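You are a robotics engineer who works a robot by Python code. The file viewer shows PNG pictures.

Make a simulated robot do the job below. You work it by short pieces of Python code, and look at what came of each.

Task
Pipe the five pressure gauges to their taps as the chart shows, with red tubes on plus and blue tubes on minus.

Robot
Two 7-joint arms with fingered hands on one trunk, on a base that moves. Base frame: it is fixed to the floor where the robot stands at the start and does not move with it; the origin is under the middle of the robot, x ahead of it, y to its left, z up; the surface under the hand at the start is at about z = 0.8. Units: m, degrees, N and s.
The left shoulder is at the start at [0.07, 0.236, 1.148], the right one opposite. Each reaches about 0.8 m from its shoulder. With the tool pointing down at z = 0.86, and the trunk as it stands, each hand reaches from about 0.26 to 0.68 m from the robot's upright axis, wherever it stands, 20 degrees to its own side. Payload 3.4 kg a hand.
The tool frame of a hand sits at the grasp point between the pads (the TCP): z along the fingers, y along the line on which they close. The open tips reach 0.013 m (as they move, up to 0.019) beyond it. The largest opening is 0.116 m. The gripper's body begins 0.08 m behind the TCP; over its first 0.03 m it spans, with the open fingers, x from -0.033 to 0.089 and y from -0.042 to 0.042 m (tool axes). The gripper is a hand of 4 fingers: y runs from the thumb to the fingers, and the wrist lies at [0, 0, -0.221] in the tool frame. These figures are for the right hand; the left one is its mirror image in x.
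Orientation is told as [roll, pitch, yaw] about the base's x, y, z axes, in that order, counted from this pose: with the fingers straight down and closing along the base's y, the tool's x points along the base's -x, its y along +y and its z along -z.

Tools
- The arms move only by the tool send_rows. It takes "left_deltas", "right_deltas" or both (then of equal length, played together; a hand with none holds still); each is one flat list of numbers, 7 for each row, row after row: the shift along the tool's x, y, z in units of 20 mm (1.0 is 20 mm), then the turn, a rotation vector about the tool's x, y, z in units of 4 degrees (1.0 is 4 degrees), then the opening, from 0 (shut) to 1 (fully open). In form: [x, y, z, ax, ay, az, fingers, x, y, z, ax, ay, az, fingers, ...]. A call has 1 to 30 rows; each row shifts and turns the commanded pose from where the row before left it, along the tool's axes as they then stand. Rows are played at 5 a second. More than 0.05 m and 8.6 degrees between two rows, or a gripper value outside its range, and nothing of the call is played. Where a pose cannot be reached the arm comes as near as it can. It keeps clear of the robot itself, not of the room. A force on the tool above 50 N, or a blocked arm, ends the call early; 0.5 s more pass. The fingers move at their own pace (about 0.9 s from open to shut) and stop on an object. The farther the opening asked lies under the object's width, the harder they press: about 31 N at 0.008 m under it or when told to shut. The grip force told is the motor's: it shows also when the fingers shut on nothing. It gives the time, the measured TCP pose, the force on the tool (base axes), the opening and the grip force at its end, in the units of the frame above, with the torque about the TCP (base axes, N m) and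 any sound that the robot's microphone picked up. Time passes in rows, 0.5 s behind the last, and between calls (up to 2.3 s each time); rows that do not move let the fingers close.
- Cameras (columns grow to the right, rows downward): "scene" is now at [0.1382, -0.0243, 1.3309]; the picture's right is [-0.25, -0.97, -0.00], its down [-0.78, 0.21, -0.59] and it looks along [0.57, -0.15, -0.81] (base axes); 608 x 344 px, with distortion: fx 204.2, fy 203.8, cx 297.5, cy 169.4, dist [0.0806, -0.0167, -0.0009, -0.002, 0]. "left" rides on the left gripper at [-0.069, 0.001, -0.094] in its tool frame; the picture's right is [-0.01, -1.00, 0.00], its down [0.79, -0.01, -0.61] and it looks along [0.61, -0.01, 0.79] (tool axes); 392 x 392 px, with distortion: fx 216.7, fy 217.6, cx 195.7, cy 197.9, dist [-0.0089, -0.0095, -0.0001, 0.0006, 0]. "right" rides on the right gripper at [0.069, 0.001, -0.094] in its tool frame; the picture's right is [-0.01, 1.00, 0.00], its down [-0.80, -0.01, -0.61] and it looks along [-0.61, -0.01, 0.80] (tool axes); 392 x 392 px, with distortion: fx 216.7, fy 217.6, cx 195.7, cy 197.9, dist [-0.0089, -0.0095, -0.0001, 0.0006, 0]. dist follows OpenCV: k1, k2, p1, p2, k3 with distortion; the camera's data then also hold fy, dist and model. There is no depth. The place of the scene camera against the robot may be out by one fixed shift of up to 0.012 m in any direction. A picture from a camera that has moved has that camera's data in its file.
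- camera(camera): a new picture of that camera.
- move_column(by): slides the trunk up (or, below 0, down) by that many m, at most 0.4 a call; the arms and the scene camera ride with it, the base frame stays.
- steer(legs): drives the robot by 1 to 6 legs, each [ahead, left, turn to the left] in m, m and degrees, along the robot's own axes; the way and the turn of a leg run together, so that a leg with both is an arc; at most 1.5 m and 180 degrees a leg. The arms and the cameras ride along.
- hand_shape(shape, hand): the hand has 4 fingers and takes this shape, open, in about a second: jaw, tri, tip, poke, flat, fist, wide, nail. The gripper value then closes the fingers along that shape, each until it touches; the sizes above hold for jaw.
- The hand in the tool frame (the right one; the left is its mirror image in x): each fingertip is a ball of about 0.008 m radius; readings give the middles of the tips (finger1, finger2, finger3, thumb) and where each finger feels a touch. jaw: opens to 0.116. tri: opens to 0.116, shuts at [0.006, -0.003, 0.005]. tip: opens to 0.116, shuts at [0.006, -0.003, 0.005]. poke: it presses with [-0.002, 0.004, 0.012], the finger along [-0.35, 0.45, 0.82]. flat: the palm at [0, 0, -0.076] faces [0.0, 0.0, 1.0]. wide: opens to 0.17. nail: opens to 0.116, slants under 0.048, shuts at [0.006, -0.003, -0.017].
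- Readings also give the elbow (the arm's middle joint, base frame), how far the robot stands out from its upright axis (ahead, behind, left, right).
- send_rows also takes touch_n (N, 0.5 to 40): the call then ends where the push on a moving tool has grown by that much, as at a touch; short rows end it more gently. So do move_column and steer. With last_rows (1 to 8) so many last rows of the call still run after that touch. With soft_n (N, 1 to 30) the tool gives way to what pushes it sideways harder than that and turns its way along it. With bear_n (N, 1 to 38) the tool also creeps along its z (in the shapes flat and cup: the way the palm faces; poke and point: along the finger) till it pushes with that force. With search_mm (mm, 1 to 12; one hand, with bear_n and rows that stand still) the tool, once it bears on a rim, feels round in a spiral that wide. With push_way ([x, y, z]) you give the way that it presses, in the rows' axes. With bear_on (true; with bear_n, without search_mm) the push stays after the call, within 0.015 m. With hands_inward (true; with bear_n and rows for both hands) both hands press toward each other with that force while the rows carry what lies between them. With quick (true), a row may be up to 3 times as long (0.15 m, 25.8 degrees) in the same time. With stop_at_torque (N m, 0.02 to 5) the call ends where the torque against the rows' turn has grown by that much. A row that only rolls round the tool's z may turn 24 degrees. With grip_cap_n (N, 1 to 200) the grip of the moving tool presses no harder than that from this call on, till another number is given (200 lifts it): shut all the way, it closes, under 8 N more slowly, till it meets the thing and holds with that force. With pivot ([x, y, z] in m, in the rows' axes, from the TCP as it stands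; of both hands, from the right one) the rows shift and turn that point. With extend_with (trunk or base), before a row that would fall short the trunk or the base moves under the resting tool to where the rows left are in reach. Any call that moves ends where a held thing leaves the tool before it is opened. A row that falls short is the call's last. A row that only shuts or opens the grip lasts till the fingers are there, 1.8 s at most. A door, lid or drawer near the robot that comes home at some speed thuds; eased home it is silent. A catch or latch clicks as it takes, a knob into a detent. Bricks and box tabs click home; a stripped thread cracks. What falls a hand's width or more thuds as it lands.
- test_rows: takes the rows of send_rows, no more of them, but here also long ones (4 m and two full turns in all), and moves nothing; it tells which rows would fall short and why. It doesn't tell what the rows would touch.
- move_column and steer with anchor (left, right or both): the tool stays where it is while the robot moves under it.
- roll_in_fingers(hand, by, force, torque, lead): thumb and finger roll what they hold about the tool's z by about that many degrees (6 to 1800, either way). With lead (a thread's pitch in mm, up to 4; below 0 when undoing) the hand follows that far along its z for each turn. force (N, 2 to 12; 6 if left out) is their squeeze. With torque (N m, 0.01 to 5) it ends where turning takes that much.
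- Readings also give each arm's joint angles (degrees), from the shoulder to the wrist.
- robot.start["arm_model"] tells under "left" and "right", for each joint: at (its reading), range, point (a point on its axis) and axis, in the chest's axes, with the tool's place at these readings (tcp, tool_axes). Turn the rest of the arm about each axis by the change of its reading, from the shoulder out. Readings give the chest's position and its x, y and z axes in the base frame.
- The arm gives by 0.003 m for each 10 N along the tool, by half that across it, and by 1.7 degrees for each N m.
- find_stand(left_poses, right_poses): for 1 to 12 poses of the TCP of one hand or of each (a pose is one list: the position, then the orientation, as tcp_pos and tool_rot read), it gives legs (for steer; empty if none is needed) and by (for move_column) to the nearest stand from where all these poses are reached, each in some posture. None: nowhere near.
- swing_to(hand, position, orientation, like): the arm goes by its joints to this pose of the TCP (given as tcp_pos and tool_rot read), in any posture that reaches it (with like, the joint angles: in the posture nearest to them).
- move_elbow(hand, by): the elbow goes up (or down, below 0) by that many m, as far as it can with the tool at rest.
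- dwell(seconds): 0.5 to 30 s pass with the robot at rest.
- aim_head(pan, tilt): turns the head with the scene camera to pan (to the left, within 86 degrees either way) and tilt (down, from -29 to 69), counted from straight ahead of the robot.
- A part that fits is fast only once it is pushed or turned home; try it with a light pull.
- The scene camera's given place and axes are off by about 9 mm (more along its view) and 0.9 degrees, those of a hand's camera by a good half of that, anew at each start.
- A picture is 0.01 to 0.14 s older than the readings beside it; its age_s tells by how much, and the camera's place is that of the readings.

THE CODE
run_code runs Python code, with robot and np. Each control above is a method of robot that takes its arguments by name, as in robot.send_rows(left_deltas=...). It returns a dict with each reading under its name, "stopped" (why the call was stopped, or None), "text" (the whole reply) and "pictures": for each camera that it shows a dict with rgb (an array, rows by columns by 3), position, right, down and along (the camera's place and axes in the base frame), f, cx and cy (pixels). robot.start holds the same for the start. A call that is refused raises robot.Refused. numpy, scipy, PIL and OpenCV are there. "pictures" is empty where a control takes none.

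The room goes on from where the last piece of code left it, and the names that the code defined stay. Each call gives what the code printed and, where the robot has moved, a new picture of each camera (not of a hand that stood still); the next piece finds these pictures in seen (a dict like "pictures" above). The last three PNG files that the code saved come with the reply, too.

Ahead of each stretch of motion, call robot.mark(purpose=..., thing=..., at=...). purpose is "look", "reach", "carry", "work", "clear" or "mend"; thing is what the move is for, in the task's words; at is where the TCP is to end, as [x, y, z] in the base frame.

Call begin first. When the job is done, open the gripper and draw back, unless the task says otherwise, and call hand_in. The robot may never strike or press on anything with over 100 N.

Request:
begin()

```text
The code runs in /workdir/runs/start0.
time_s: 0.0
left_tcp_pos: [0.5031, 0.0239, 1.2342]
left_tool_rot: [0.0, 0.0, 0.0]
left_contact_force: [0.3, -0.4, -0.9]
left_wrist_torque: [0.02, 0.01, -0.05]
left_grip_width: 0.116
left_finger_force: 0.0
left_shape: jaw
left_fingertips: [[-0.0193, 0.0662, 0.005], [0.0192, 0.0664, 0.0054], [0.0196, -0.0662, 0.0051], [-0.0186, -0.066, 0.0054]]
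left_joint angles: [128.8, -4.3, -99.3, 33.5, -57.4, 115.1, -48.0]
left_elbow: [0.283, 0.1873, 1.3122]
right_tcp_pos: [0.3438, -0.4121, 1.2422]
right_tool_rot: [0.1, 0.0, 0.0]
right_contact_force: [0.2, 0.7, -0.2]
right_wrist_torque: [0.0, 0.02, -0.02]
right_grip_width: 0.1159
right_finger_force: 0.0
right_shape: jaw
right_fingertips: [[0.0196, 0.0658, 0.005], [-0.0191, 0.066, 0.0048], [-0.0191, -0.0661, 0.005], [0.02, -0.066, 0.0054]]
right_joint angles: [11.6, 138.9, 6.5, 88.9, -40.1, 106.5, 94.3]
right_elbow: [0.0562, -0.4144, 1.3586]
trunk travel left (down, up): [-0.655, 0.285]
robot x, y, heading: [-0.0016, 0.0029, 0.4]
stands out: [0.598, 0.263, 0.291, 0.488]
chest position: [0.003, -0.0024, 1.147]
chest axes: [[1.0, 0.0, -0.0022], [0.0, 1.0, 0.0014], [0.0022, -0.0014, 1.0]]
head pan, tilt: [-14.8, 53.6]
at 0 s; pictures: scene, right, left
```

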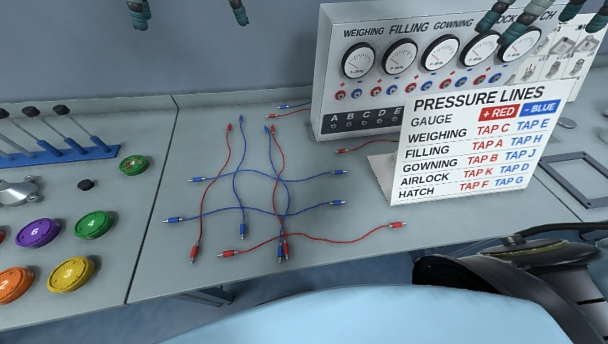

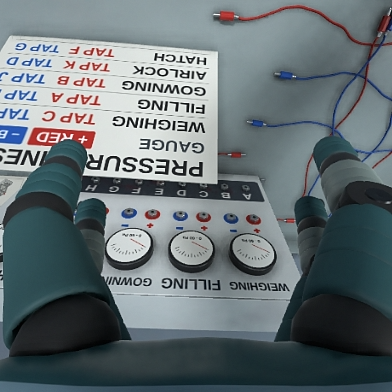

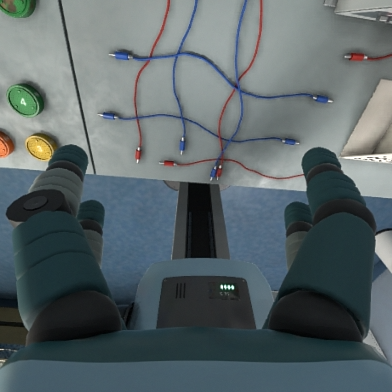

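```python
import numpy as np, cv2, os
from PIL import Image
print(os.getcwd())
S=robot.start
for k,v in S.items():
    if k not in('pictures','text'): print(k, v)
for k,p in S['pictures'].items():
    print(k,{a:(b if a!='rgb' else b.shape) for a,b in p.items()})
def up(img,name,s=3,box=None):
    if box is not None:
        x0,y0,x1,y1=box; img=img[y0:y1,x0:x1]
    im=cv2.resize(img,None,fx=s,fy=s,interpolation=cv2.INTER_CUBIC)
    Image.fromarray(im).save(name)
up(S['pictures']['scene']['rgb'],'scene0.png',3)
up(S['pictures']['right']['rgb'][::-1,::-1],'right0.png',3)
up(S['pictures']['left']['rgb'],'left0.png',3)
```

```text
/workdir/runs/start0
stopped None
time_s 0.0
left_tcp_pos [0.5031, 0.0239, 1.2342]
left_tool_rot [0.0, 0.0, 0.0]
left_contact_force [0.3, -0.4, -0.9]
left_wrist_torque [0.02, 0.01, -0.05]
left_grip_width 0.116
left_finger_force 0.0
left_shape jaw
left_fingertips [[-0.0193, 0.0662, 0.005], [0.0192, 0.0664, 0.0054], [0.0196, -0.0662, 0.0051], [-0.0186, -0.066, 0.0054]]
left_joint angles [128.8, -4.3, -99.3, 33.5, -57.4, 115.1, -48.0]
left_elbow [0.283, 0.1873, 1.3122]
right_tcp_pos [0.3438, -0.4121, 1.2422]
right_tool_rot [0.1, 0.0, 0.0]
right_contact_force [0.2, 0.7, -0.2]
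right_wrist_torque [0.0, 0.02, -0.02]
right_grip_width 0.1159
right_finger_force 0.0
right_shape jaw
right_fingertips [[0.0196, 0.0658, 0.005], [-0.0191, 0.066, 0.0048], [-0.0191, -0.0661, 0.005], [0.02, -0.066, 0.0054]]
right_joint angles [11.6, 138.9, 6.5, 88.9, -40.1, 106.5, 94.3]
right_elbow [0.0562, -0.4144, 1.3586]
trunk travel left (down, up) [-0.655, 0.285]
robot x, y, heading [-0.0016, 0.0029, 0.4]
stands out [0.598, 0.263, 0.291, 0.488]
chest position [0.003, -0.0024, 1.147]
chest axes [[1.0, 0.0, -0.0022], [0.0, 1.0, 0.0014], [0.0022, -0.0014, 1.0]]
head pan, tilt [-14.8, 53.6]
arm_model {'left': {'at': [128.81, -4.26, -99.32, 33.51, -57.35, 115.09, -48.01], 'range': [[-66.0, 170.0], [-23.0, 147.0], [-147.0, 147.0], [2.0, 144.0], [-164.0, 164.0], [-115.0, 115.0], [-172.0, 172.0]], 'point': [[0.0675, 0.1708, 0.0], [0.0675, 0.2377, -0.0001], [0.1311, 0.2317, 0.0513], [0.2809, 0.1894, 0.1664], [0.3573, 0.153, 0.222], [0.4959, 0.0283, 0.3105], [0.4961, 0.0281, 0.2555]], 'axis': [[0.0, -1.0, 0.0014], [-0.6285, 0.0011, 0.7778], [-0.7757, 0.0734, -0.6268], [0.6295, 0.1605, -0.7602], [-0.6715, 0.6047, -0.4284], [0.6688, 0.7435, 0.0011], [-0.0043, 0.0024, 1.0]], 'slides': [False, False, False, False, False, False, False], 'tcp': [0.4968, 0.0277, 0.089], 'tool_axes': [[-1.0, -0.0002, -0.0043], [-0.0002, 1.0, -0.0024], [0.0043, -0.0024, -1.0]]}, 'right': {'at': [11.59, 138.91, 6.47, 88.94, -40.12, 106.54, 94.35], 'range': [[-66.0, 170.0], [-23.0, 147.0], [-147.0, 147.0], [2.0, 144.0], [-164.0, 164.0], [-115.0, 115.0], [-172.0, 172.0]], 'point': [[0.0675, -0.1676, 0.0005], [0.0675, -0.2345, 0.0006], [0.0549, -0.2883, 0.0612], [0.0531, -0.4115, 0.2105], [0.1409, -0.4232, 0.2595], [0.338, -0.4081, 0.3189], [0.3382, -0.4082, 0.2639]], 'axis': [[0.0, -1.0, 0.0014], [-0.9792,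 -0.0003, -0.2031], [-0.1531, -0.6562, 0.7389], [-0.2431, 0.7497, 0.6155], [0.9549, 0.0732, 0.2879], [-0.0758, 0.9971, -0.0021], [0.0036, -0.0019, -1.0]], 'slides': [False, False, False, False, False, False, False], 'tcp': [0.3387, -0.4086, 0.0975], 'tool_axes': [[-1.0, 0.0, -0.0036], [0.0, 1.0, -0.0019], [0.0036, -0.0019, -1.0]]}}
scene {'position': array([ 0.1382, -0.0243,  1.3309]), 'right': array([-2.546e-01, -9.670e-01, -8.000e-04]), 'down': array([-0.7799,  0.2059, -0.5911]), 'along': array([ 0.5718, -0.1499, -0.8066]), 'f': 204.2, 'cx': 297.5, 'cy': 169.4, 'fy': 203.8, 'dist': array([ 0.0806, -0.0167, -0.0009, -0.002 ,  0.    ]), 'model': 'radial', 'age_s': 0.021, 'rgb': (344, 608, 3)}
right {'position': array([ 0.2756, -0.4138,  1.3373]), 'right': array([0.0091, 1.    , 0.0021]), 'down': array([ 0.7957, -0.0085,  0.6057]), 'along': array([ 0.6057, -0.0038, -0.7957]), 'f': 216.7, 'cx': 195.7, 'cy': 197.9, 'fy': 217.6, 'dist': array([-0.0089, -0.0095, -0.0001,  0.0006,  0.    ]), 'model': 'radial', 'age_s': 0.054, 'rgb': (392, 392, 3)}
left {'position': array([0.5716, 0.025 , 1.3293]), 'right': array([ 8.2e-03, -1.0e+00, -7.0e-04]), 'down': array([-0.7941, -0.0069,  0.6078]), 'along': array([-0.6078, -0.0043, -0.7941]), 'f': 216.7, 'cx': 195.7, 'cy': 197.9, 'fy': 217.6, 'dist': array([-0.0089, -0.0095, -0.0001,  0.0006,  0.    ]), 'model': 'radial', 'age_s': 0.046, 'rgb': (392, 392, 3)}
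at 0 s; pictures: scene0.png, right0.png, left0.png
```

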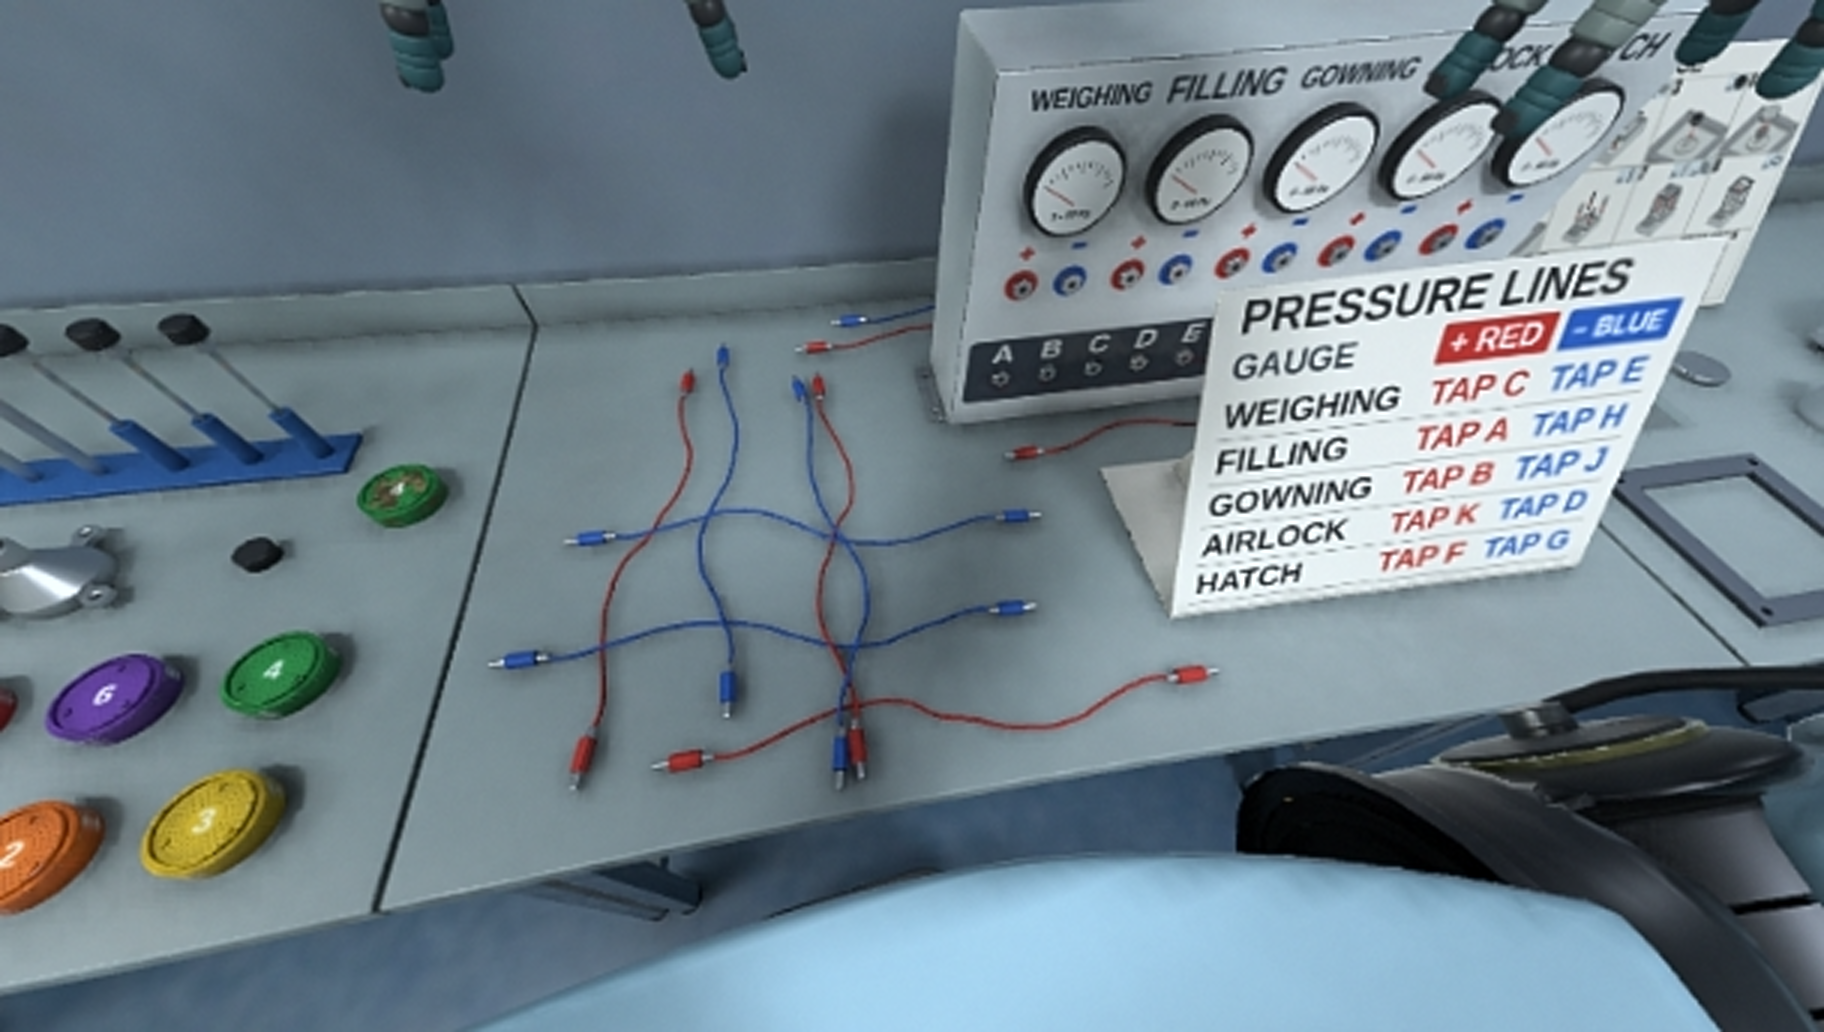

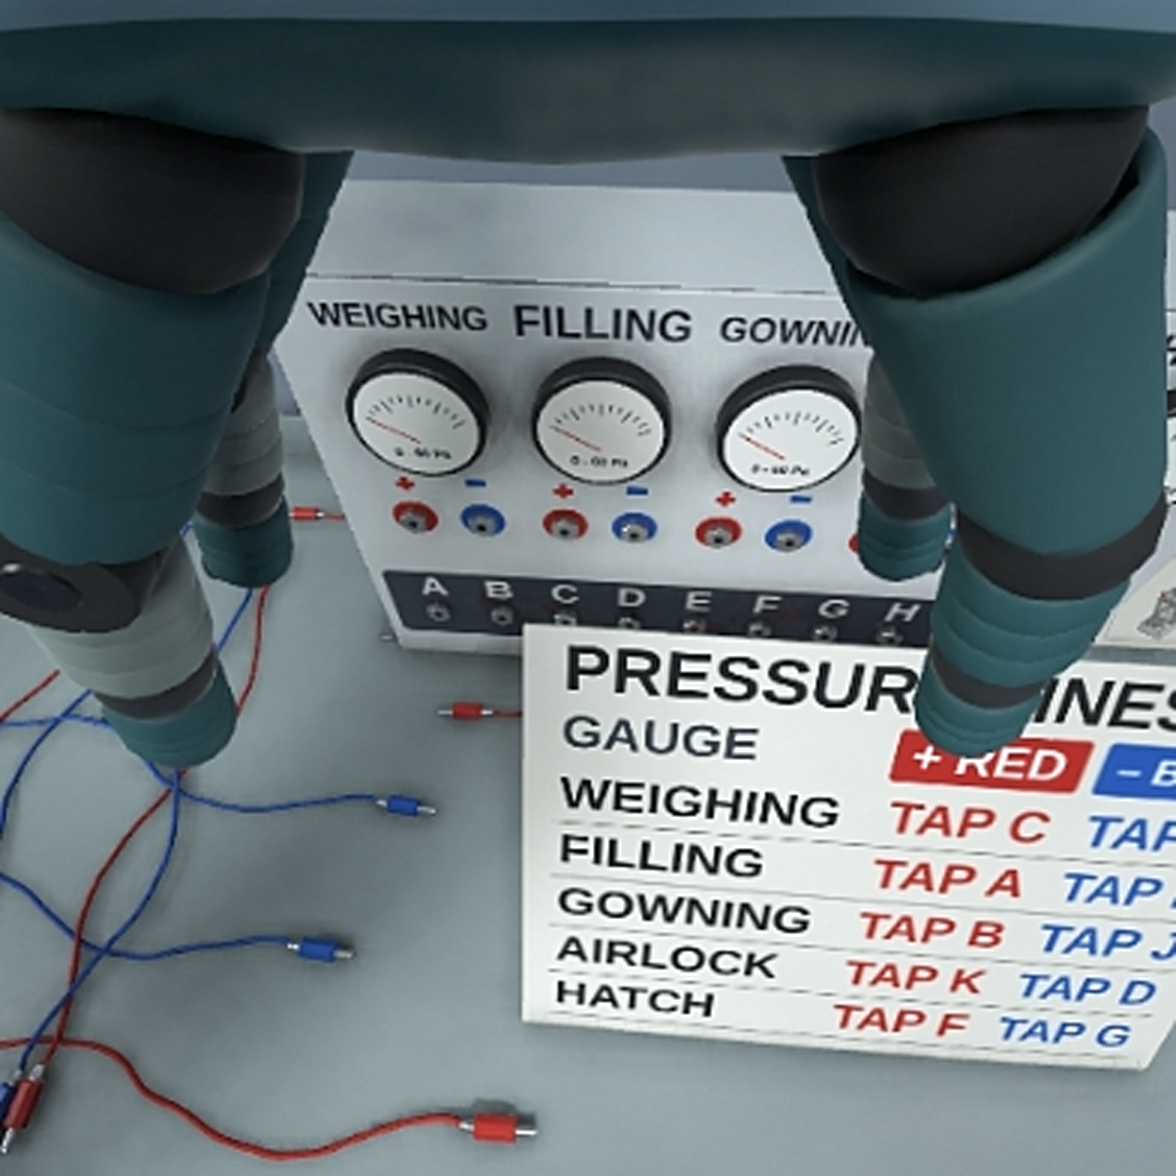

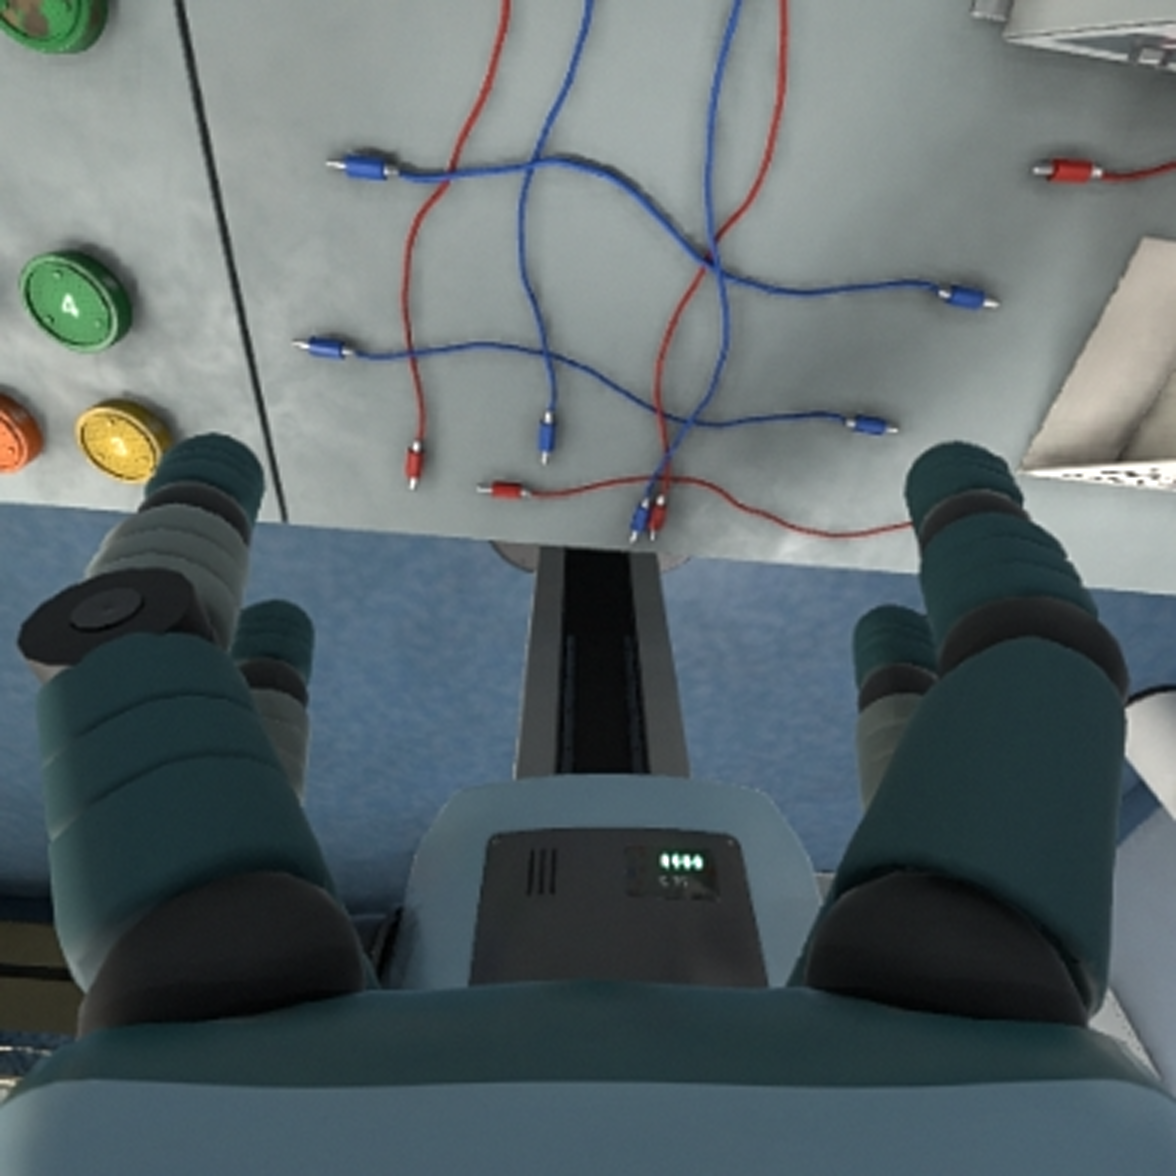

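```python
from scipy.spatial.transform import Rotation as Rot
from scipy.optimize import least_squares
np.set_printoptions(precision=4,suppress=True,linewidth=160)
def Kof(p): return np.array([[p['f'],0,p['cx']],[0,p['fy'],p['cy']],[0,0,1.]])
def Rof(p):
    M=np.array([p['right'],p['down'],p['along']],float).T
    U,_,Vt=np.linalg.svd(M); return U@Vt
def ray(p,uv):
    n=cv2.undistortPointsIter(np.array([[uv]],float),Kof(p),np.array(p['dist'],float),None,None,(3,100,1e-10))[0,0]
    d=Rof(p)@np.array([n[0],n[1],1.]); return np.array(p['position'],float),d/np.linalg.norm(d)
def onz(p,uv,z):
    o,d=ray(p,uv); return o+d*(z-o[2])/d[2]
def proj(p,X):
    X=np.atleast_2d(np.array(X,float)); c=(X-p['position'])@Rof(p)
    uv,_=cv2.projectPoints(c,np.zeros(3),np.zeros(3),Kof(p),np.array(p['dist'],float)); return uv[:,0]
def tri(obs):
    A=np.zeros((3,3));b=np.zeros(3);rs=[]
    for p,uv in obs:
        o,d=ray(p,uv);M=np.eye(3)-np.outer(d,d);A+=M;b+=M@o;rs.append((o,M))
    X=np.linalg.solve(A,b); return X,[float(np.linalg.norm(M@(X-o))) for o,M in rs]
P0=S['pictures']
sc=lambda u,v:((u+.5)/3-.5,(v+.5)/3-.5)
rr=lambda u,v:(391-((u+.5)/3-.5),391-((v+.5)/3-.5))
pts={'W+':((1021,286),(413,518)),'W-':((1069,281),(482,521)),'F+':((1127,275),(564,525)),'F-':((1175,270),(633,529)),'G+':((1232,264),(717,533)),'G-':((1280,258),(788,537)),
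'A':((1001,378),(437,612)),'B':((1047,373),(502,616)),'chartTL':((1218,288),(524,624)),'chartBL':((1172,615),(523,1021)),'chartBR':((1577,565),(1146,1069)),
'panelTL':((999,70),(254,272)),'panelBL':((950,422),(402,648)),'R4':((1025,453),(468,711)),'B3r':((1016,516),(405,806)),'B4r':((1012,608),(320,950)),'R3r':((1191,674),(495,1127)),'R5':((817,347),(308,513))}
for k,(a,b) in pts.items(): print(k,*tri([(P0['scene'],sc(*a)),(P0['right'],rr(*b))]))
ptl={'R4':((1025,453),(1068,170)),'B3r':((1016,516),(966,298)),'B4r':((1012,608),(872,425)),'B3l':((592,539),(364,167)),'B4l':((520,660),(326,348)),'R1n':((584,753),(415,464)),'B1n':((728,689),(547,436)),'R3l':((684,761),(507,490)),'panelBL':((950,422),(1005,42)),'chartBL':((1172,615),(1022,470))}
for k,(a,b) in ptl.items(): print(k,*tri([(P0['scene'],sc(*a)),(P0['left'],sc(*b))]))
print([m for m in dir(robot) if not m.startswith('_')])
```

```text
W+ [ 0.6208 -0.2811  0.9694] [0.0028732892138752333, 0.0028732892138752376]
W- [ 0.6223 -0.3335  0.964 ] [0.0031382836220404937, 0.0031382836220403536]
F+ [ 0.6219 -0.3972  0.9591] [0.0031799008927662934, 0.0031799008927662666]
F- [ 0.6214 -0.4516  0.9547] [0.0034245175201049046, 0.0034245175201045824]
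G+ [ 0.6222 -0.5192  0.9483] [0.0035122779764669423, 0.003512277976466843]
G- [ 0.622  -0.577   0.9439] [0.004158071061829626, 0.004158071061829564]
A [ 0.6156 -0.278   0.8545] [0.005936094403637443, 0.00593609440363764]
B [ 0.6165 -0.3359  0.847 ] [0.0065766300016530015, 0.006576630001652936]
chartTL [ 0.482  -0.3779  1.0357] [0.005906644290934804, 0.005906644290934824]
chartBL [ 0.3201 -0.3612  0.7818] [0.01533344642311812, 0.01533344642311829]
chartBR [ 0.2835 -0.8131  0.7514] [0.018243918563454028, 0.018243918563454236]
panelTL [ 0.6297 -0.2319  1.1518] [0.003530130637858431, 0.003530130637858643]
panelBL [ 0.6241 -0.2279  0.7853] [0.009322498703016584, 0.009322498703016558]
R4 [ 0.5574 -0.2999  0.7808] [0.009398172744773775, 0.009398172744773734]
B3r [ 0.4694 -0.2551  0.7854] [0.011365006357266422, 0.011365006357266274]
B4r [ 0.3624 -0.2095  0.7917] [0.01316156097263448, 0.013161560972634424]
R3r [ 0.2619 -0.3458  0.7854] [0.015912565646176647, 0.015912565646176616]
R5 [ 0.7961 -0.0948  0.7943] [0.005662863279363513, 0.005662863279363394]
R4 [ 0.5389 -0.2849  0.823 ] [0.006418976543280949, 0.0064189765432809374]
B3r [ 0.459  -0.2427  0.8259] [0.006516767897640591, 0.006516767897640557]
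B4r [ 0.3621 -0.2004  0.8266] [0.006278275910004748, 0.006278275910004863]
B3l [0.5353 0.1721 0.8265] [0.0006878201055824988, 0.0006878201055825175]
B4l [0.4206 0.2225 0.8308] [0.001159381716477453, 0.001159381716477256]
R1n [0.3275 0.1685 0.8339] [0.0008160862944211376, 0.0008160862944211295]
B1n [0.3505 0.0595 0.8286] [0.0022806693722549963, 0.0022806693722550015]
R3l [0.302  0.0956 0.8312] [0.0026737430480623958, 0.002673743048062337]
panelBL [ 0.6033 -0.2184  0.8246] [0.005817761726260557, 0.005817761726260547]
chartBL [ 0.3225 -0.3402  0.8225] [0.007773500403029946, 0.007773500403029943]
['Refused', 'start']
at 0 s; pictures: none, as the robot has not moved
```

```python
def snap(cam,n=1):
    ps=[robot.camera(camera=cam)['pictures'][cam] for i in range(n)]
    p=dict(ps[-1]); p['rgb']=np.mean([q['rgb'].astype(float) for q in ps],0).round().astype(np.uint8)
    if n>1: p['sd']=np.std([q['rgb'].astype(float) for q in ps],0).mean()
    return p
r=robot.camera(camera='scene'); print(r['text'])
A0={c:snap(c,4) for c in('scene','left','right')}
for c in A0: print(c,A0[c]['sd'],A0[c]['position'],A0[c]['along'],P0[c]['position'],P0[c]['along'])
def upl(img,name,s=3,box=None):
    if box is not None:
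        x0,y0,x1,y1=box; img=img[y0:y1,x0:x1]
    Image.fromarray(img).resize((img.shape[1]*s,img.shape[0]*s),Image.LANCZOS).save(name)
upl(A0['scene']['rgb'],'a.png',6,(300,0,608,220))
upl(A0['left']['rgb'],'b.png',5,(80,0,392,200))
upl(A0['right']['rgb'][::-1,::-1],'c.png',6,(90,80,392,270))
```

```text
taken
scene 0.6073053080112132 [ 0.1382 -0.0243  1.3309] [ 0.5718 -0.1499 -0.8066] [ 0.1382 -0.0243  1.3309] [ 0.5718 -0.1499 -0.8066]
left 7.205433221895218 [0.5716 0.025  1.3293] [-0.6078 -0.0043 -0.7941] [0.5716 0.025  1.3293] [-0.6078 -0.0043 -0.7941]
right 6.821688569860685 [ 0.2756 -0.4138  1.3373] [ 0.6057 -0.0038 -0.7957] [ 0.2756 -0.4138  1.3373] [ 0.6057 -0.0038 -0.7957]
at 0 s; pictures: a.png, b.png, c.png
```

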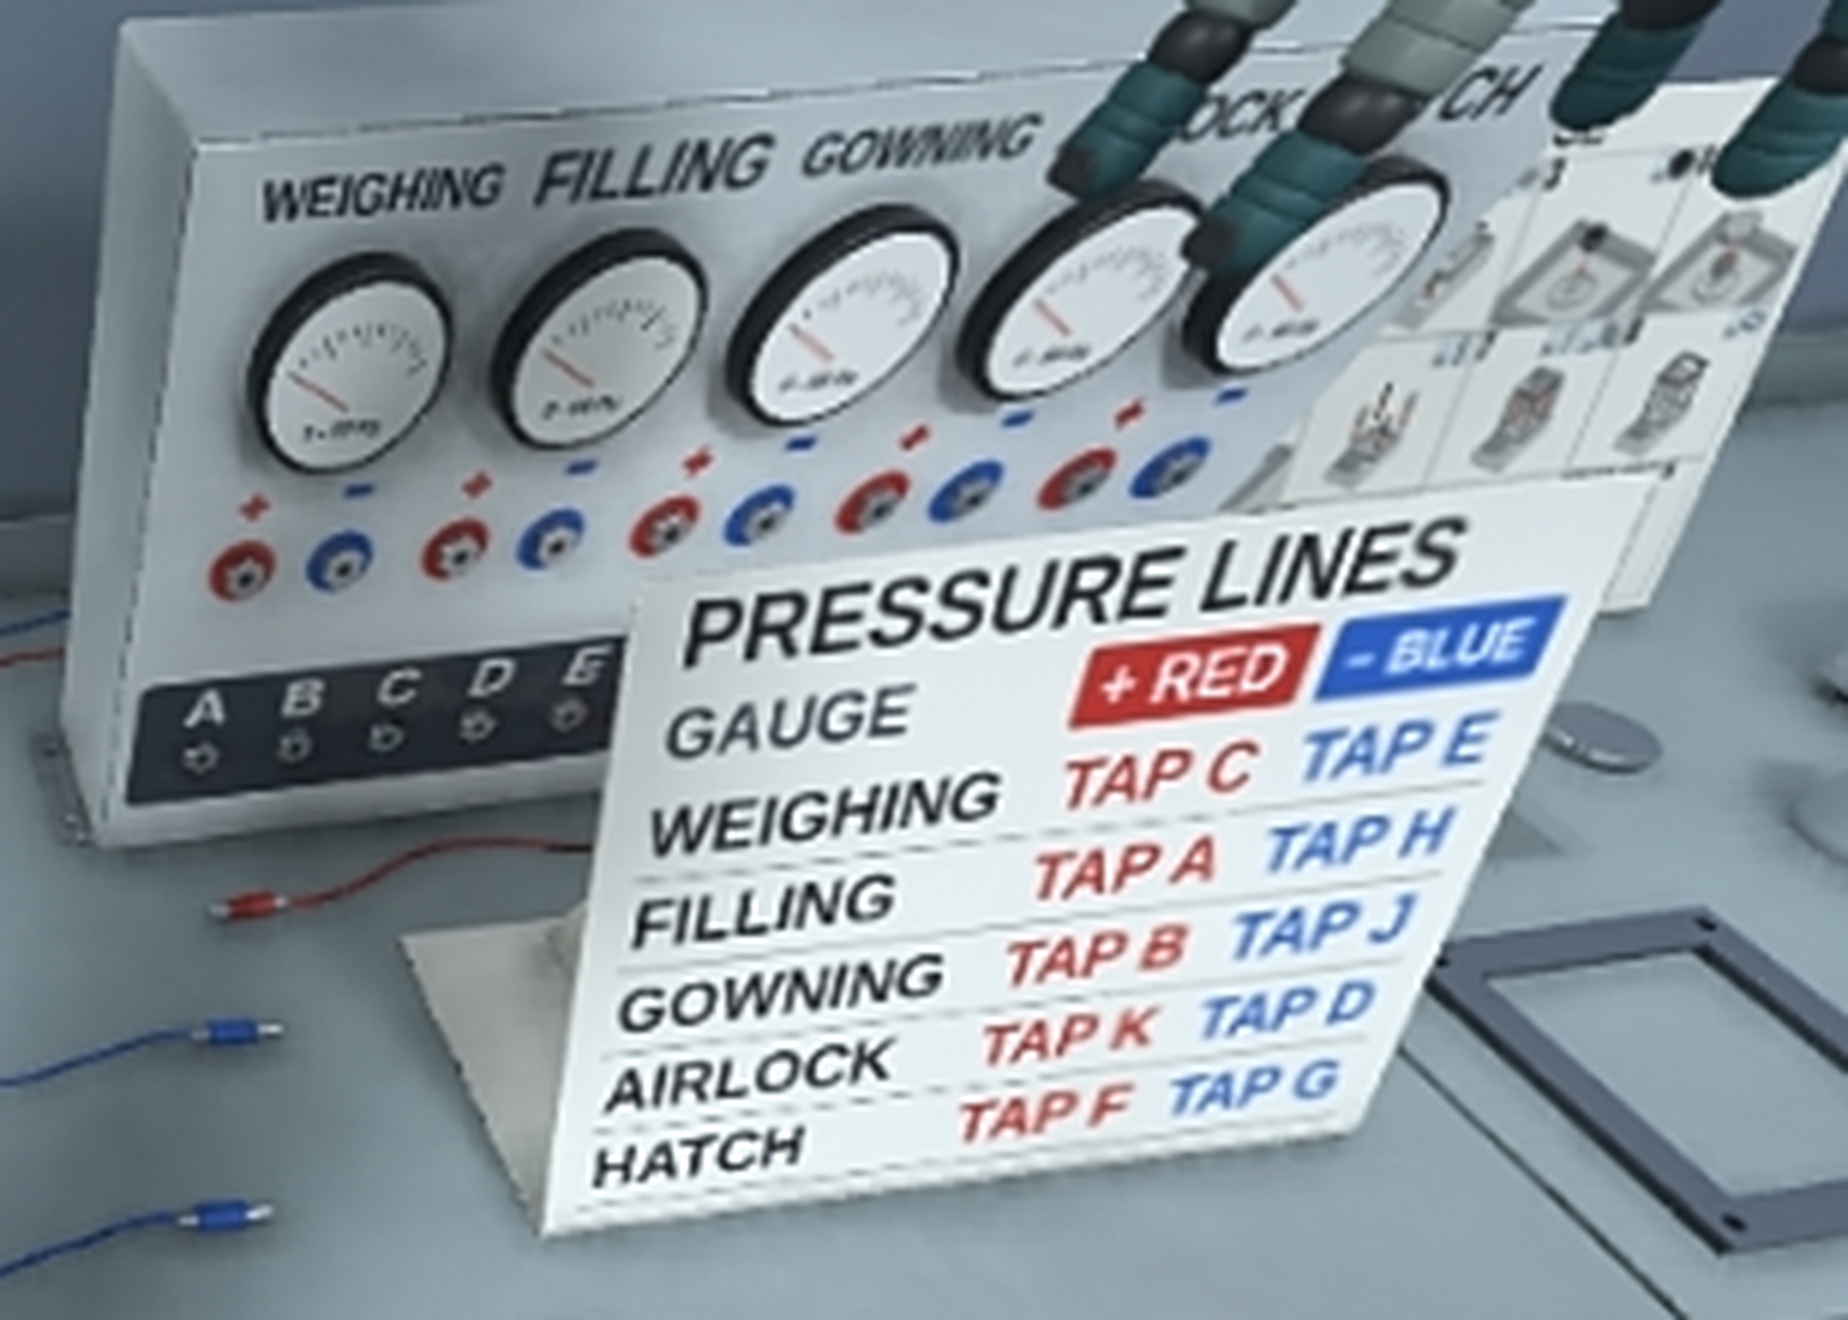

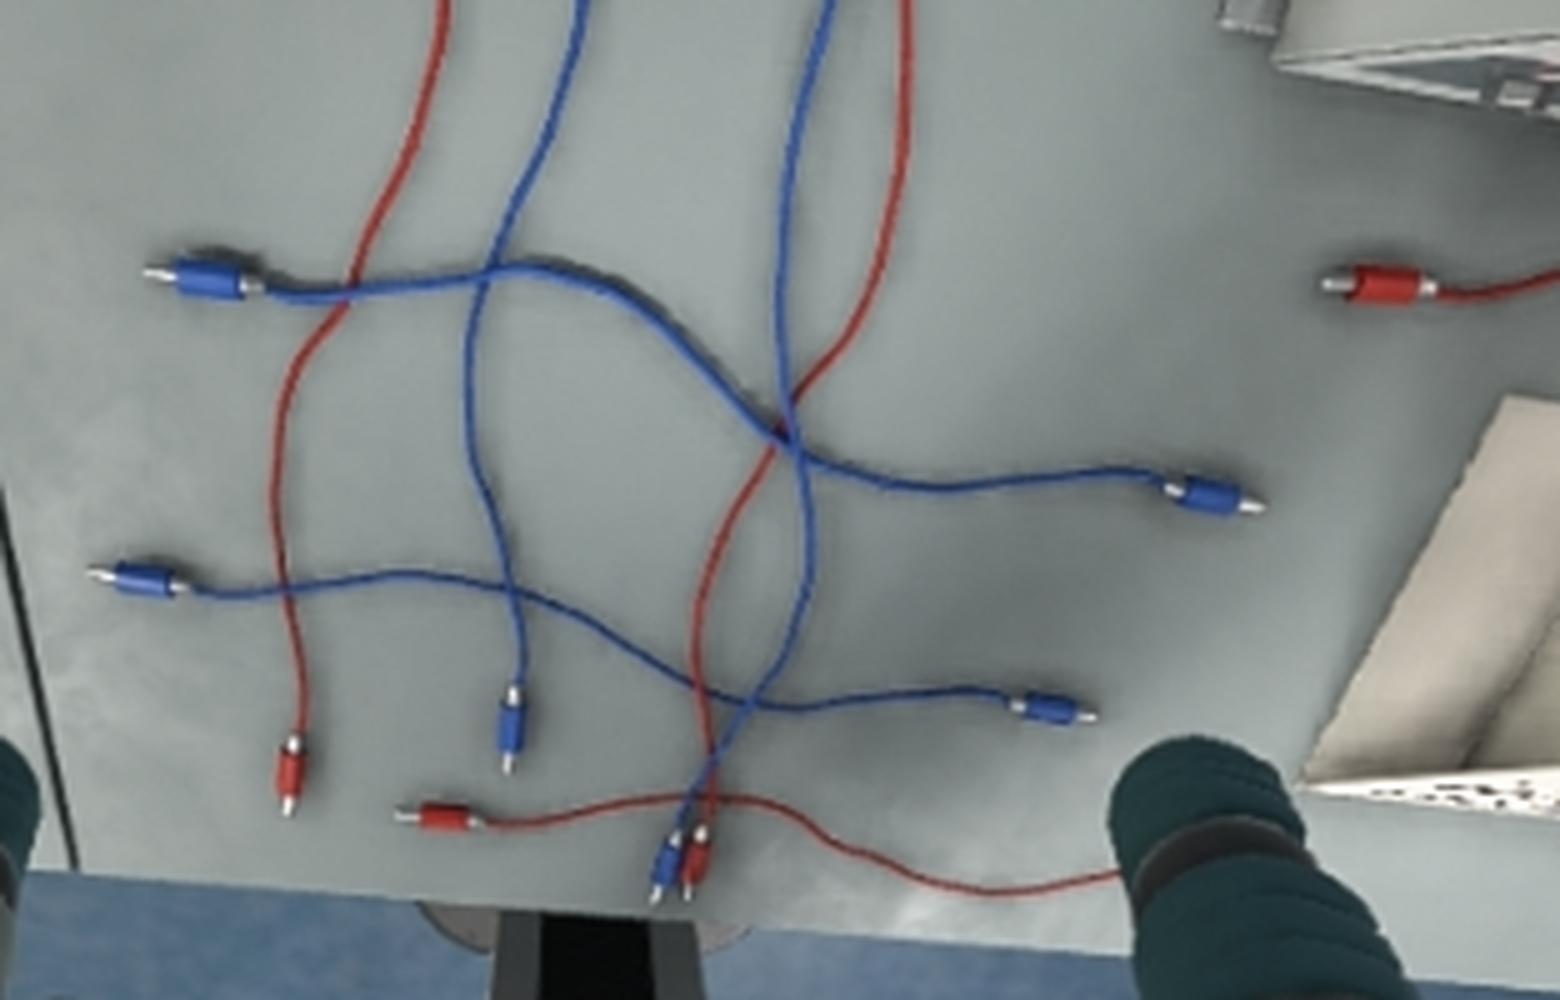

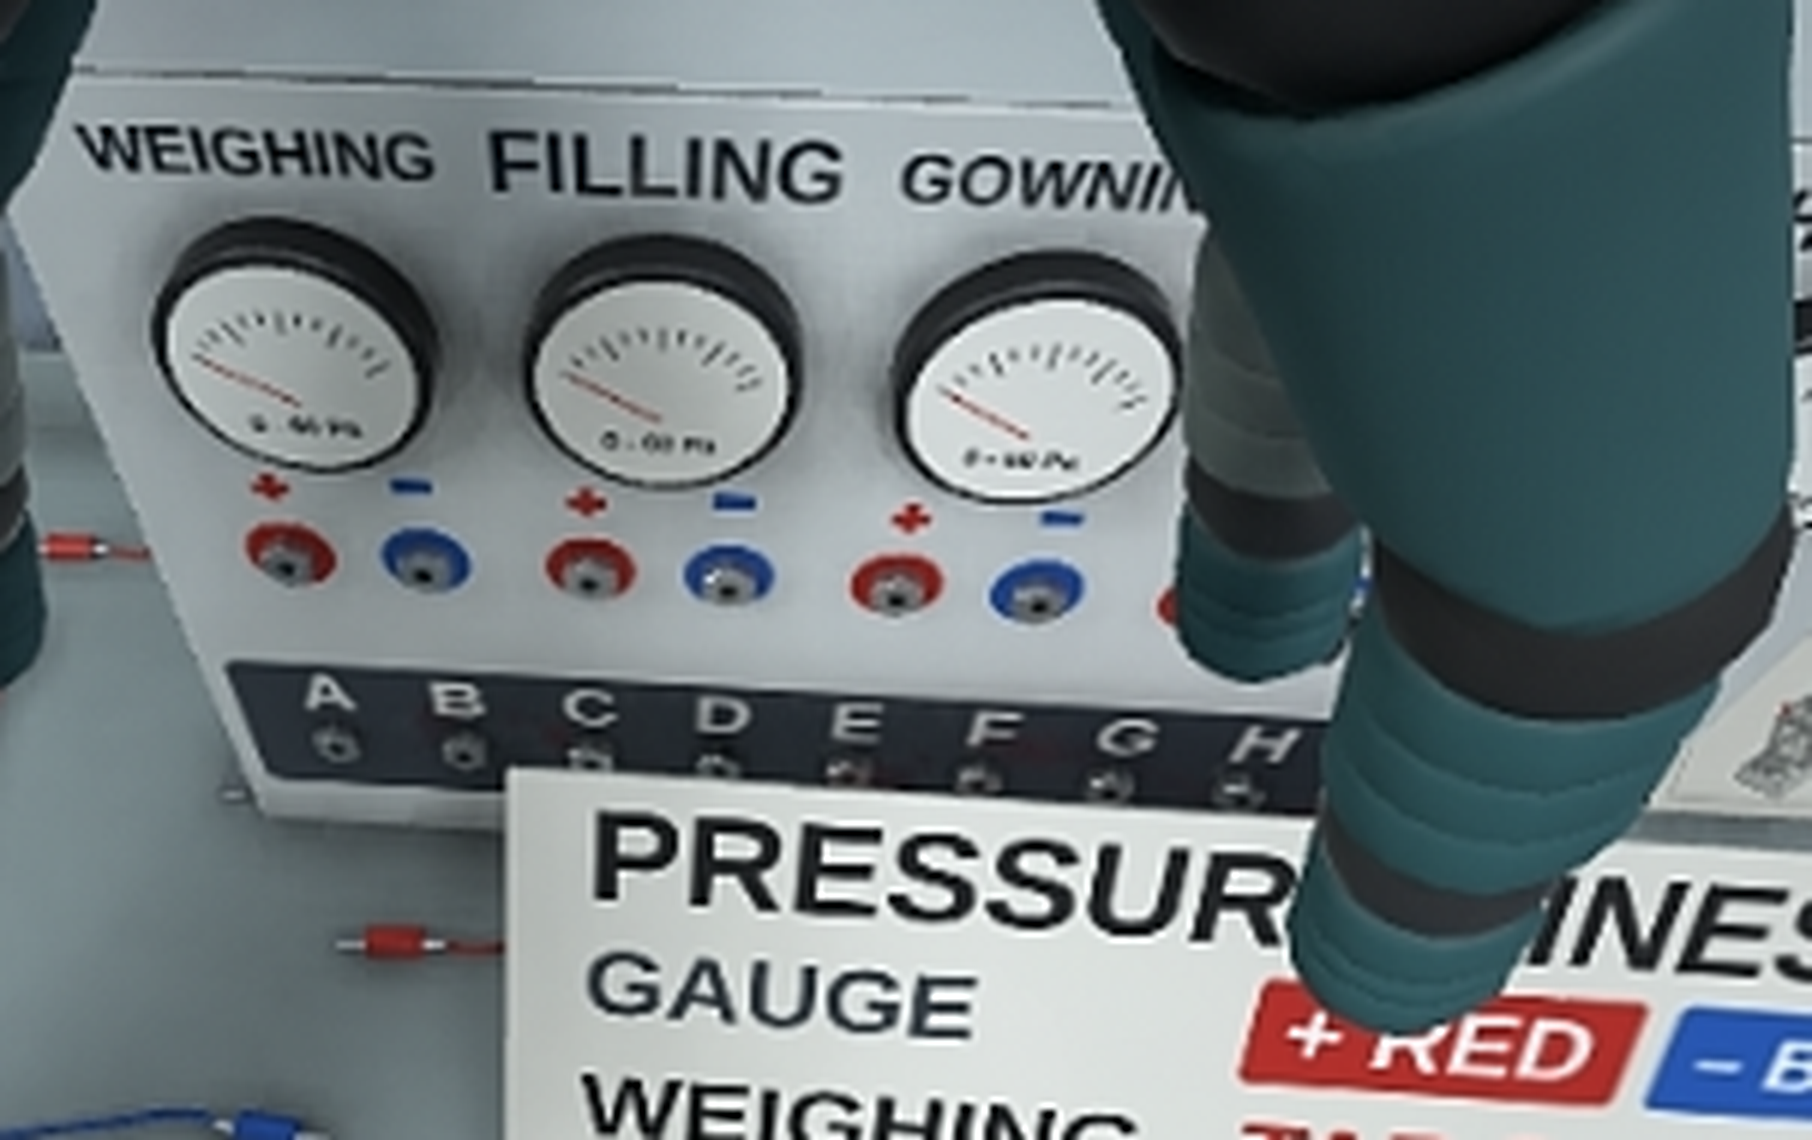

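```python
def crop2px(u,v,s,box): return ((u+.5)/s-.5+box[0],(v+.5)/s-.5+box[1])
sa=lambda u,v:crop2px(u,v,6,(300,0))
lb=lambda u,v:crop2px(u,v,5,(80,0))
def rc(u,v):
    a=crop2px(u,v,6,(90,80)); return (391-a[0],391-a[1])
obs={
'W+':{'scene':sa(245,579),'right':rc(286,570)},'W-':{'scene':sa(343,569),'right':rc(422,577)},
'F+':{'scene':sa(461,557),'right':rc(589,584)},'F-':{'scene':sa(558,546),'right':rc(727,591)},
'G+':{'scene':sa(675,534),'right':rc(896,599)},'G-':{'scene':sa(770,523),'right':rc(1037,606)},
'A':{'scene':sa(202,759),'right':rc(336,749)},'B':{'scene':sa(296,749),'right':rc(464,755)},
'cTL':{'scene':sa(634,579),'right':rc(507,769)},
'cBL':{'scene':sa(542,1236),'right':rr(523,1021),'left':lb(1298,787)},
'cBR':{'scene':sa(1352,1132),'right':rr(1146,1069)},
'cBack':{'scene':sa(398,938),'left':lb(1505,395)},
'pBL':{'scene':sa(100,846),'right':rc(268,816),'left':lb(1272,68)},
'R4':{'scene':sa(251,906),'right':rc(394,943),'left':lb(1385,285)},
'B3r':{'scene':sa(231,1031),'right':rr(405,806),'left':lb(1212,497)},
'B4r':{'scene':sa(224,1215),'right':rr(320,950),'left':lb(1052,710)},
'R3r':{'scene':sc(1191,674),'right':rr(495,1127)},
'R5':{'scene':sc(817,347),'right':rc(72,547)},
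'B3l':{'scene':sc(592,539),'left':lb(210,280)},'B4l':{'scene':sc(520,660),'left':lb(143,579)},
'R1n':{'scene':sc(584,753),'left':lb(291,772)},'B1n':{'scene':sc(728,689),'left':lb(511,728)},'R3l':{'scene':sc(684,761),'left':lb(443,816)},
'R2n':{'scene':sc(857,746),'left':lb(697,860),'right':rr(26,1105)},
}
names=list(obs); cams=['scene','right','left']
def adj(p,c):
    q=dict(p); R=Rof(p)@Rot.from_rotvec(c[3:]).as_matrix(); q['position']=p['position']+Rof(p)@c[:3]
    q['right'],q['down'],q['along']=R.T; return q
X0=np.array([tri([(P0[c],uv) for c,uv in obs[n].items()])[0] for n in names])
plugs=[n for n in names if n[0] in'RB' and len(n)>1]
def res(x):
    cs={c:adj(P0[c],x[6*i:6*i+6]) for i,c in enumerate(cams)}
    X=x[19:].reshape(-1,3); r=[]
    for n,Xn in zip(names,X):
        for c,uv in obs[n].items(): r+=list((proj(cs[c],Xn)[0]-uv)/0.4)
        if n in plugs: r.append((Xn[2]-x[18])/0.001)
    zz=X[:6,2]; r+=list((zz-zz.mean())/0.0005)
    for i,c in enumerate(cams):
        s=(0.006,np.radians(.6)) if c=='scene' else (0.003,np.radians(.35))
        r+=list(x[6*i:6*i+3]/s[0])+list(x[6*i+3:6*i+6]/s[1])
    return np.array(r)
so=least_squares(res,np.r_[np.zeros(18),0.81,X0.ravel()])
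print(so.cost,np.abs(so.fun).max())
for i,c in enumerate(cams): print(c,so.x[6*i:6*i+3],np.degrees(so.x[6*i+3:6*i+6]))
print('zplug',so.x[18])
W=dict(zip(names,so.x[19:].reshape(-1,3)))
for n in names: print(n,W[n])
C0={c:adj(P0[c],so.x[6*i:6*i+6]) for i,c in enumerate(cams)}
```

```text
21.871566512658962 3.824943028477036
scene [ 0.0086  0.0045 -0.0229] [-0.1937  0.6521 -0.718 ]
right [0.0024 0.0009 0.0055] [-0.1181  0.047   0.5563]
left [ 0.0014 -0.0005 -0.0002] [ 0.034   0.0557 -0.0075]
zplug 0.807772990442563
W+ [ 0.5976 -0.2881  0.9871]
W- [ 0.5931 -0.3374  0.987 ]
F+ [ 0.5881 -0.3972  0.987 ]
F- [ 0.5836 -0.4462  0.9871]
G+ [ 0.5781 -0.5056  0.9872]
G- [ 0.5737 -0.5545  0.9872]
A [ 0.5971 -0.2848  0.8741]
B [ 0.5933 -0.3398  0.8732]
cTL [ 0.463  -0.3797  1.0587]
cBL [ 0.3104 -0.3641  0.8024]
cBR [ 0.271  -0.7807  0.7985]
cBack [ 0.4999 -0.381   0.8021]
pBL [ 0.6077 -0.236   0.8033]
R4 [ 0.5392 -0.3054  0.8079]
B3r [ 0.4566 -0.2623  0.8078]
B4r [ 0.3545 -0.2172  0.8078]
R3r [ 0.2542 -0.3493  0.8078]
R5 [ 0.7813 -0.1031  0.8079]
B3l [0.5344 0.1737 0.8077]
B4l [0.4153 0.2287 0.8078]
R1n [0.3177 0.1727 0.8081]
B1n [0.3418 0.0567 0.8075]
R3l [0.2909 0.0957 0.8074]
R2n [ 0.2647 -0.0435  0.8077]
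at 0 s; pictures: none, as the robot has not moved
```

```python
def topview(p,xr,yr,z,res=0.001):
    xs=np.arange(xr[1],xr[0],-res); ys=np.arange(yr[1],yr[0],-res)
    G=np.stack(np.meshgrid(xs,ys,indexing='ij'),-1).reshape(-1,2); X=np.c_[G,np.full(len(G),z)]
    c=(X-p['position'])@Rof(p); x=c[:,0]/c[:,2]; y=c[:,1]/c[:,2]; r2=x*x+y*y; k1,k2,p1,p2,k3=p['dist']
    f=1+k1*r2+k2*r2*r2
    u=p['f']*(x*f+2*p1*x*y+p2*(r2+2*x*x))+p['cx']; v=p['fy']*(y*f+p1*(r2+2*y*y)+2*p2*x*y)+p['cy']
    bad=(c[:,2]<0.01)|(r2>3.5); u[bad]=-9
    im=cv2.remap(p['rgb'],u.reshape(len(xs),-1).astype(np.float32),v.reshape(len(xs),-1).astype(np.float32),cv2.INTER_CUBIC)
    return im,xs,ys
def grid(im,xs,ys,step=0.1):
    im=im.copy(); res=xs[0]-xs[1]
    for x in np.arange(np.ceil(xs[-1]/step)*step,xs[0],step):
        r=int(round((xs[0]-x)/res)); cv2.line(im,(0,r),(12,r),(255,255,0),1); cv2.putText(im,'%.2f'%x,(14,r+4),0,0.4,(255,255,0),1)
        for y in np.arange(np.ceil(ys[-1]/step)*step,ys[0],step):
            c=int(round((ys[0]-y)/res)); cv2.drawMarker(im,(c,r),(255,255,0),cv2.MARKER_CROSS,5,1)
    for y in np.arange(np.ceil(ys[-1]/step)*step,ys[0],step):
        c=int(round((ys[0]-y)/res)); cv2.putText(im,'%.2f'%y,(c-16,12),0,0.4,(255,255,0),1)
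    return im
q=dict(C0['scene']); q['rgb']=A0['scene']['rgb']
Image.fromarray(grid(*topview(q,(0.1,1.0),(-1.2,0.7),0.806,0.0011))).save('a.png')
```

```text
at 0 s; pictures: a.png
```

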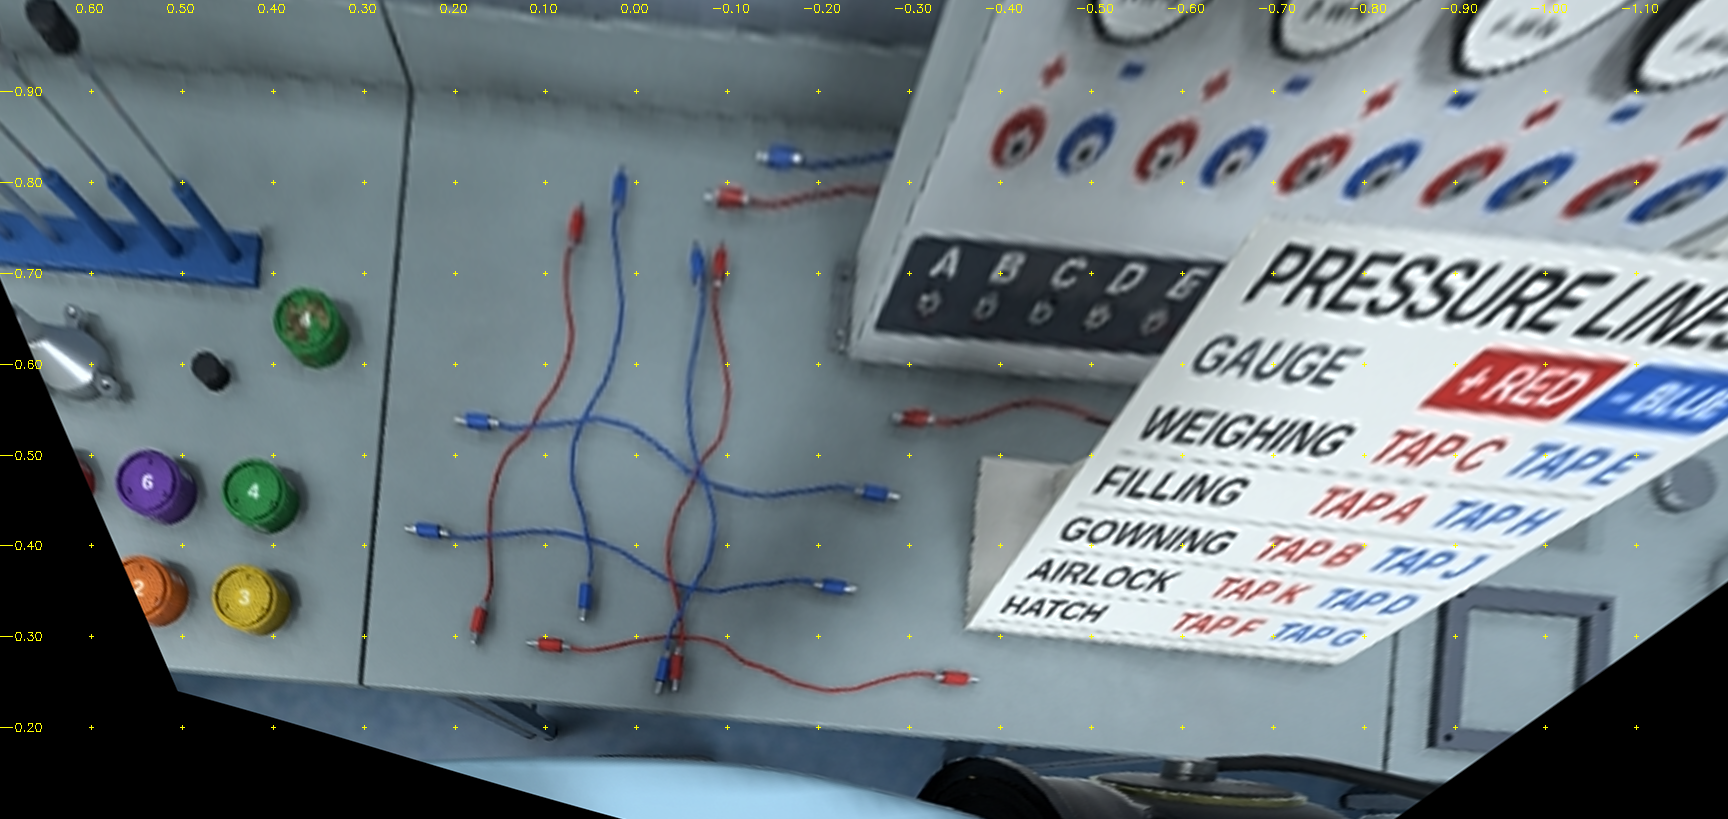

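```python
robot.mark(purpose='look',thing='the chart and the bench to its right',at=[0.3438,-0.4121,1.2422])
r=robot.aim_head(pan=-58,tilt=42); print(r['text'])
A1=snap('scene',2); upl(A1['rgb'],'a.png',3)
```

```text
time_s: 1.5
left_tcp_pos: [0.5032, 0.024, 1.2339]
left_tool_rot: [0.1, 0.1, 0.0]
left_contact_force: [0.4, -1.2, 0.4]
left_wrist_torque: [0.01, -0.02, 0.0]
left_grip_width: 0.116
left_finger_force: 0.1
left_shape: jaw
left_fingertips: [[-0.0193, 0.0662, 0.005], [0.0192, 0.0664, 0.0054], [0.0196, -0.0662, 0.0051], [-0.0186, -0.066, 0.0054]]
left_joint angles: [128.8, -4.4, -99.4, 33.3, -57.4, 115.2, -48.1]
left_elbow: [0.2856, 0.1871, 1.3123]
right_tcp_pos: [0.3435, -0.4119, 1.2424]
right_tool_rot: [0.1, 0.1, 0.0]
right_contact_force: [-0.1, -0.1, 0.4]
right_wrist_torque: [0.0, 0.0, -0.01]
right_grip_width: 0.1159
right_finger_force: 0.0
right_shape: jaw
right_fingertips: [[0.0196, 0.0658, 0.005], [-0.0191, 0.066, 0.0048], [-0.0191, -0.0661, 0.005], [0.02, -0.066, 0.0054]]
right_joint angles: [11.6, 138.9, 6.5, 88.9, -40.0, 106.6, 94.4]
right_elbow: [0.0562, -0.4144, 1.3586]
trunk travel left (down, up): [-0.655, 0.285]
robot x, y, heading: [-0.0016, 0.0029, 0.4]
stands out: [0.598, 0.263, 0.291, 0.487]
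chest position: [0.003, -0.0024, 1.147]
chest axes: [[1.0, 0.0, -0.0022], [0.0, 1.0, 0.0014], [0.0022, -0.0014, 1.0]]
head pan, tilt: [-57.9, 42.0]
at 2 s; pictures: scene, a.png
```

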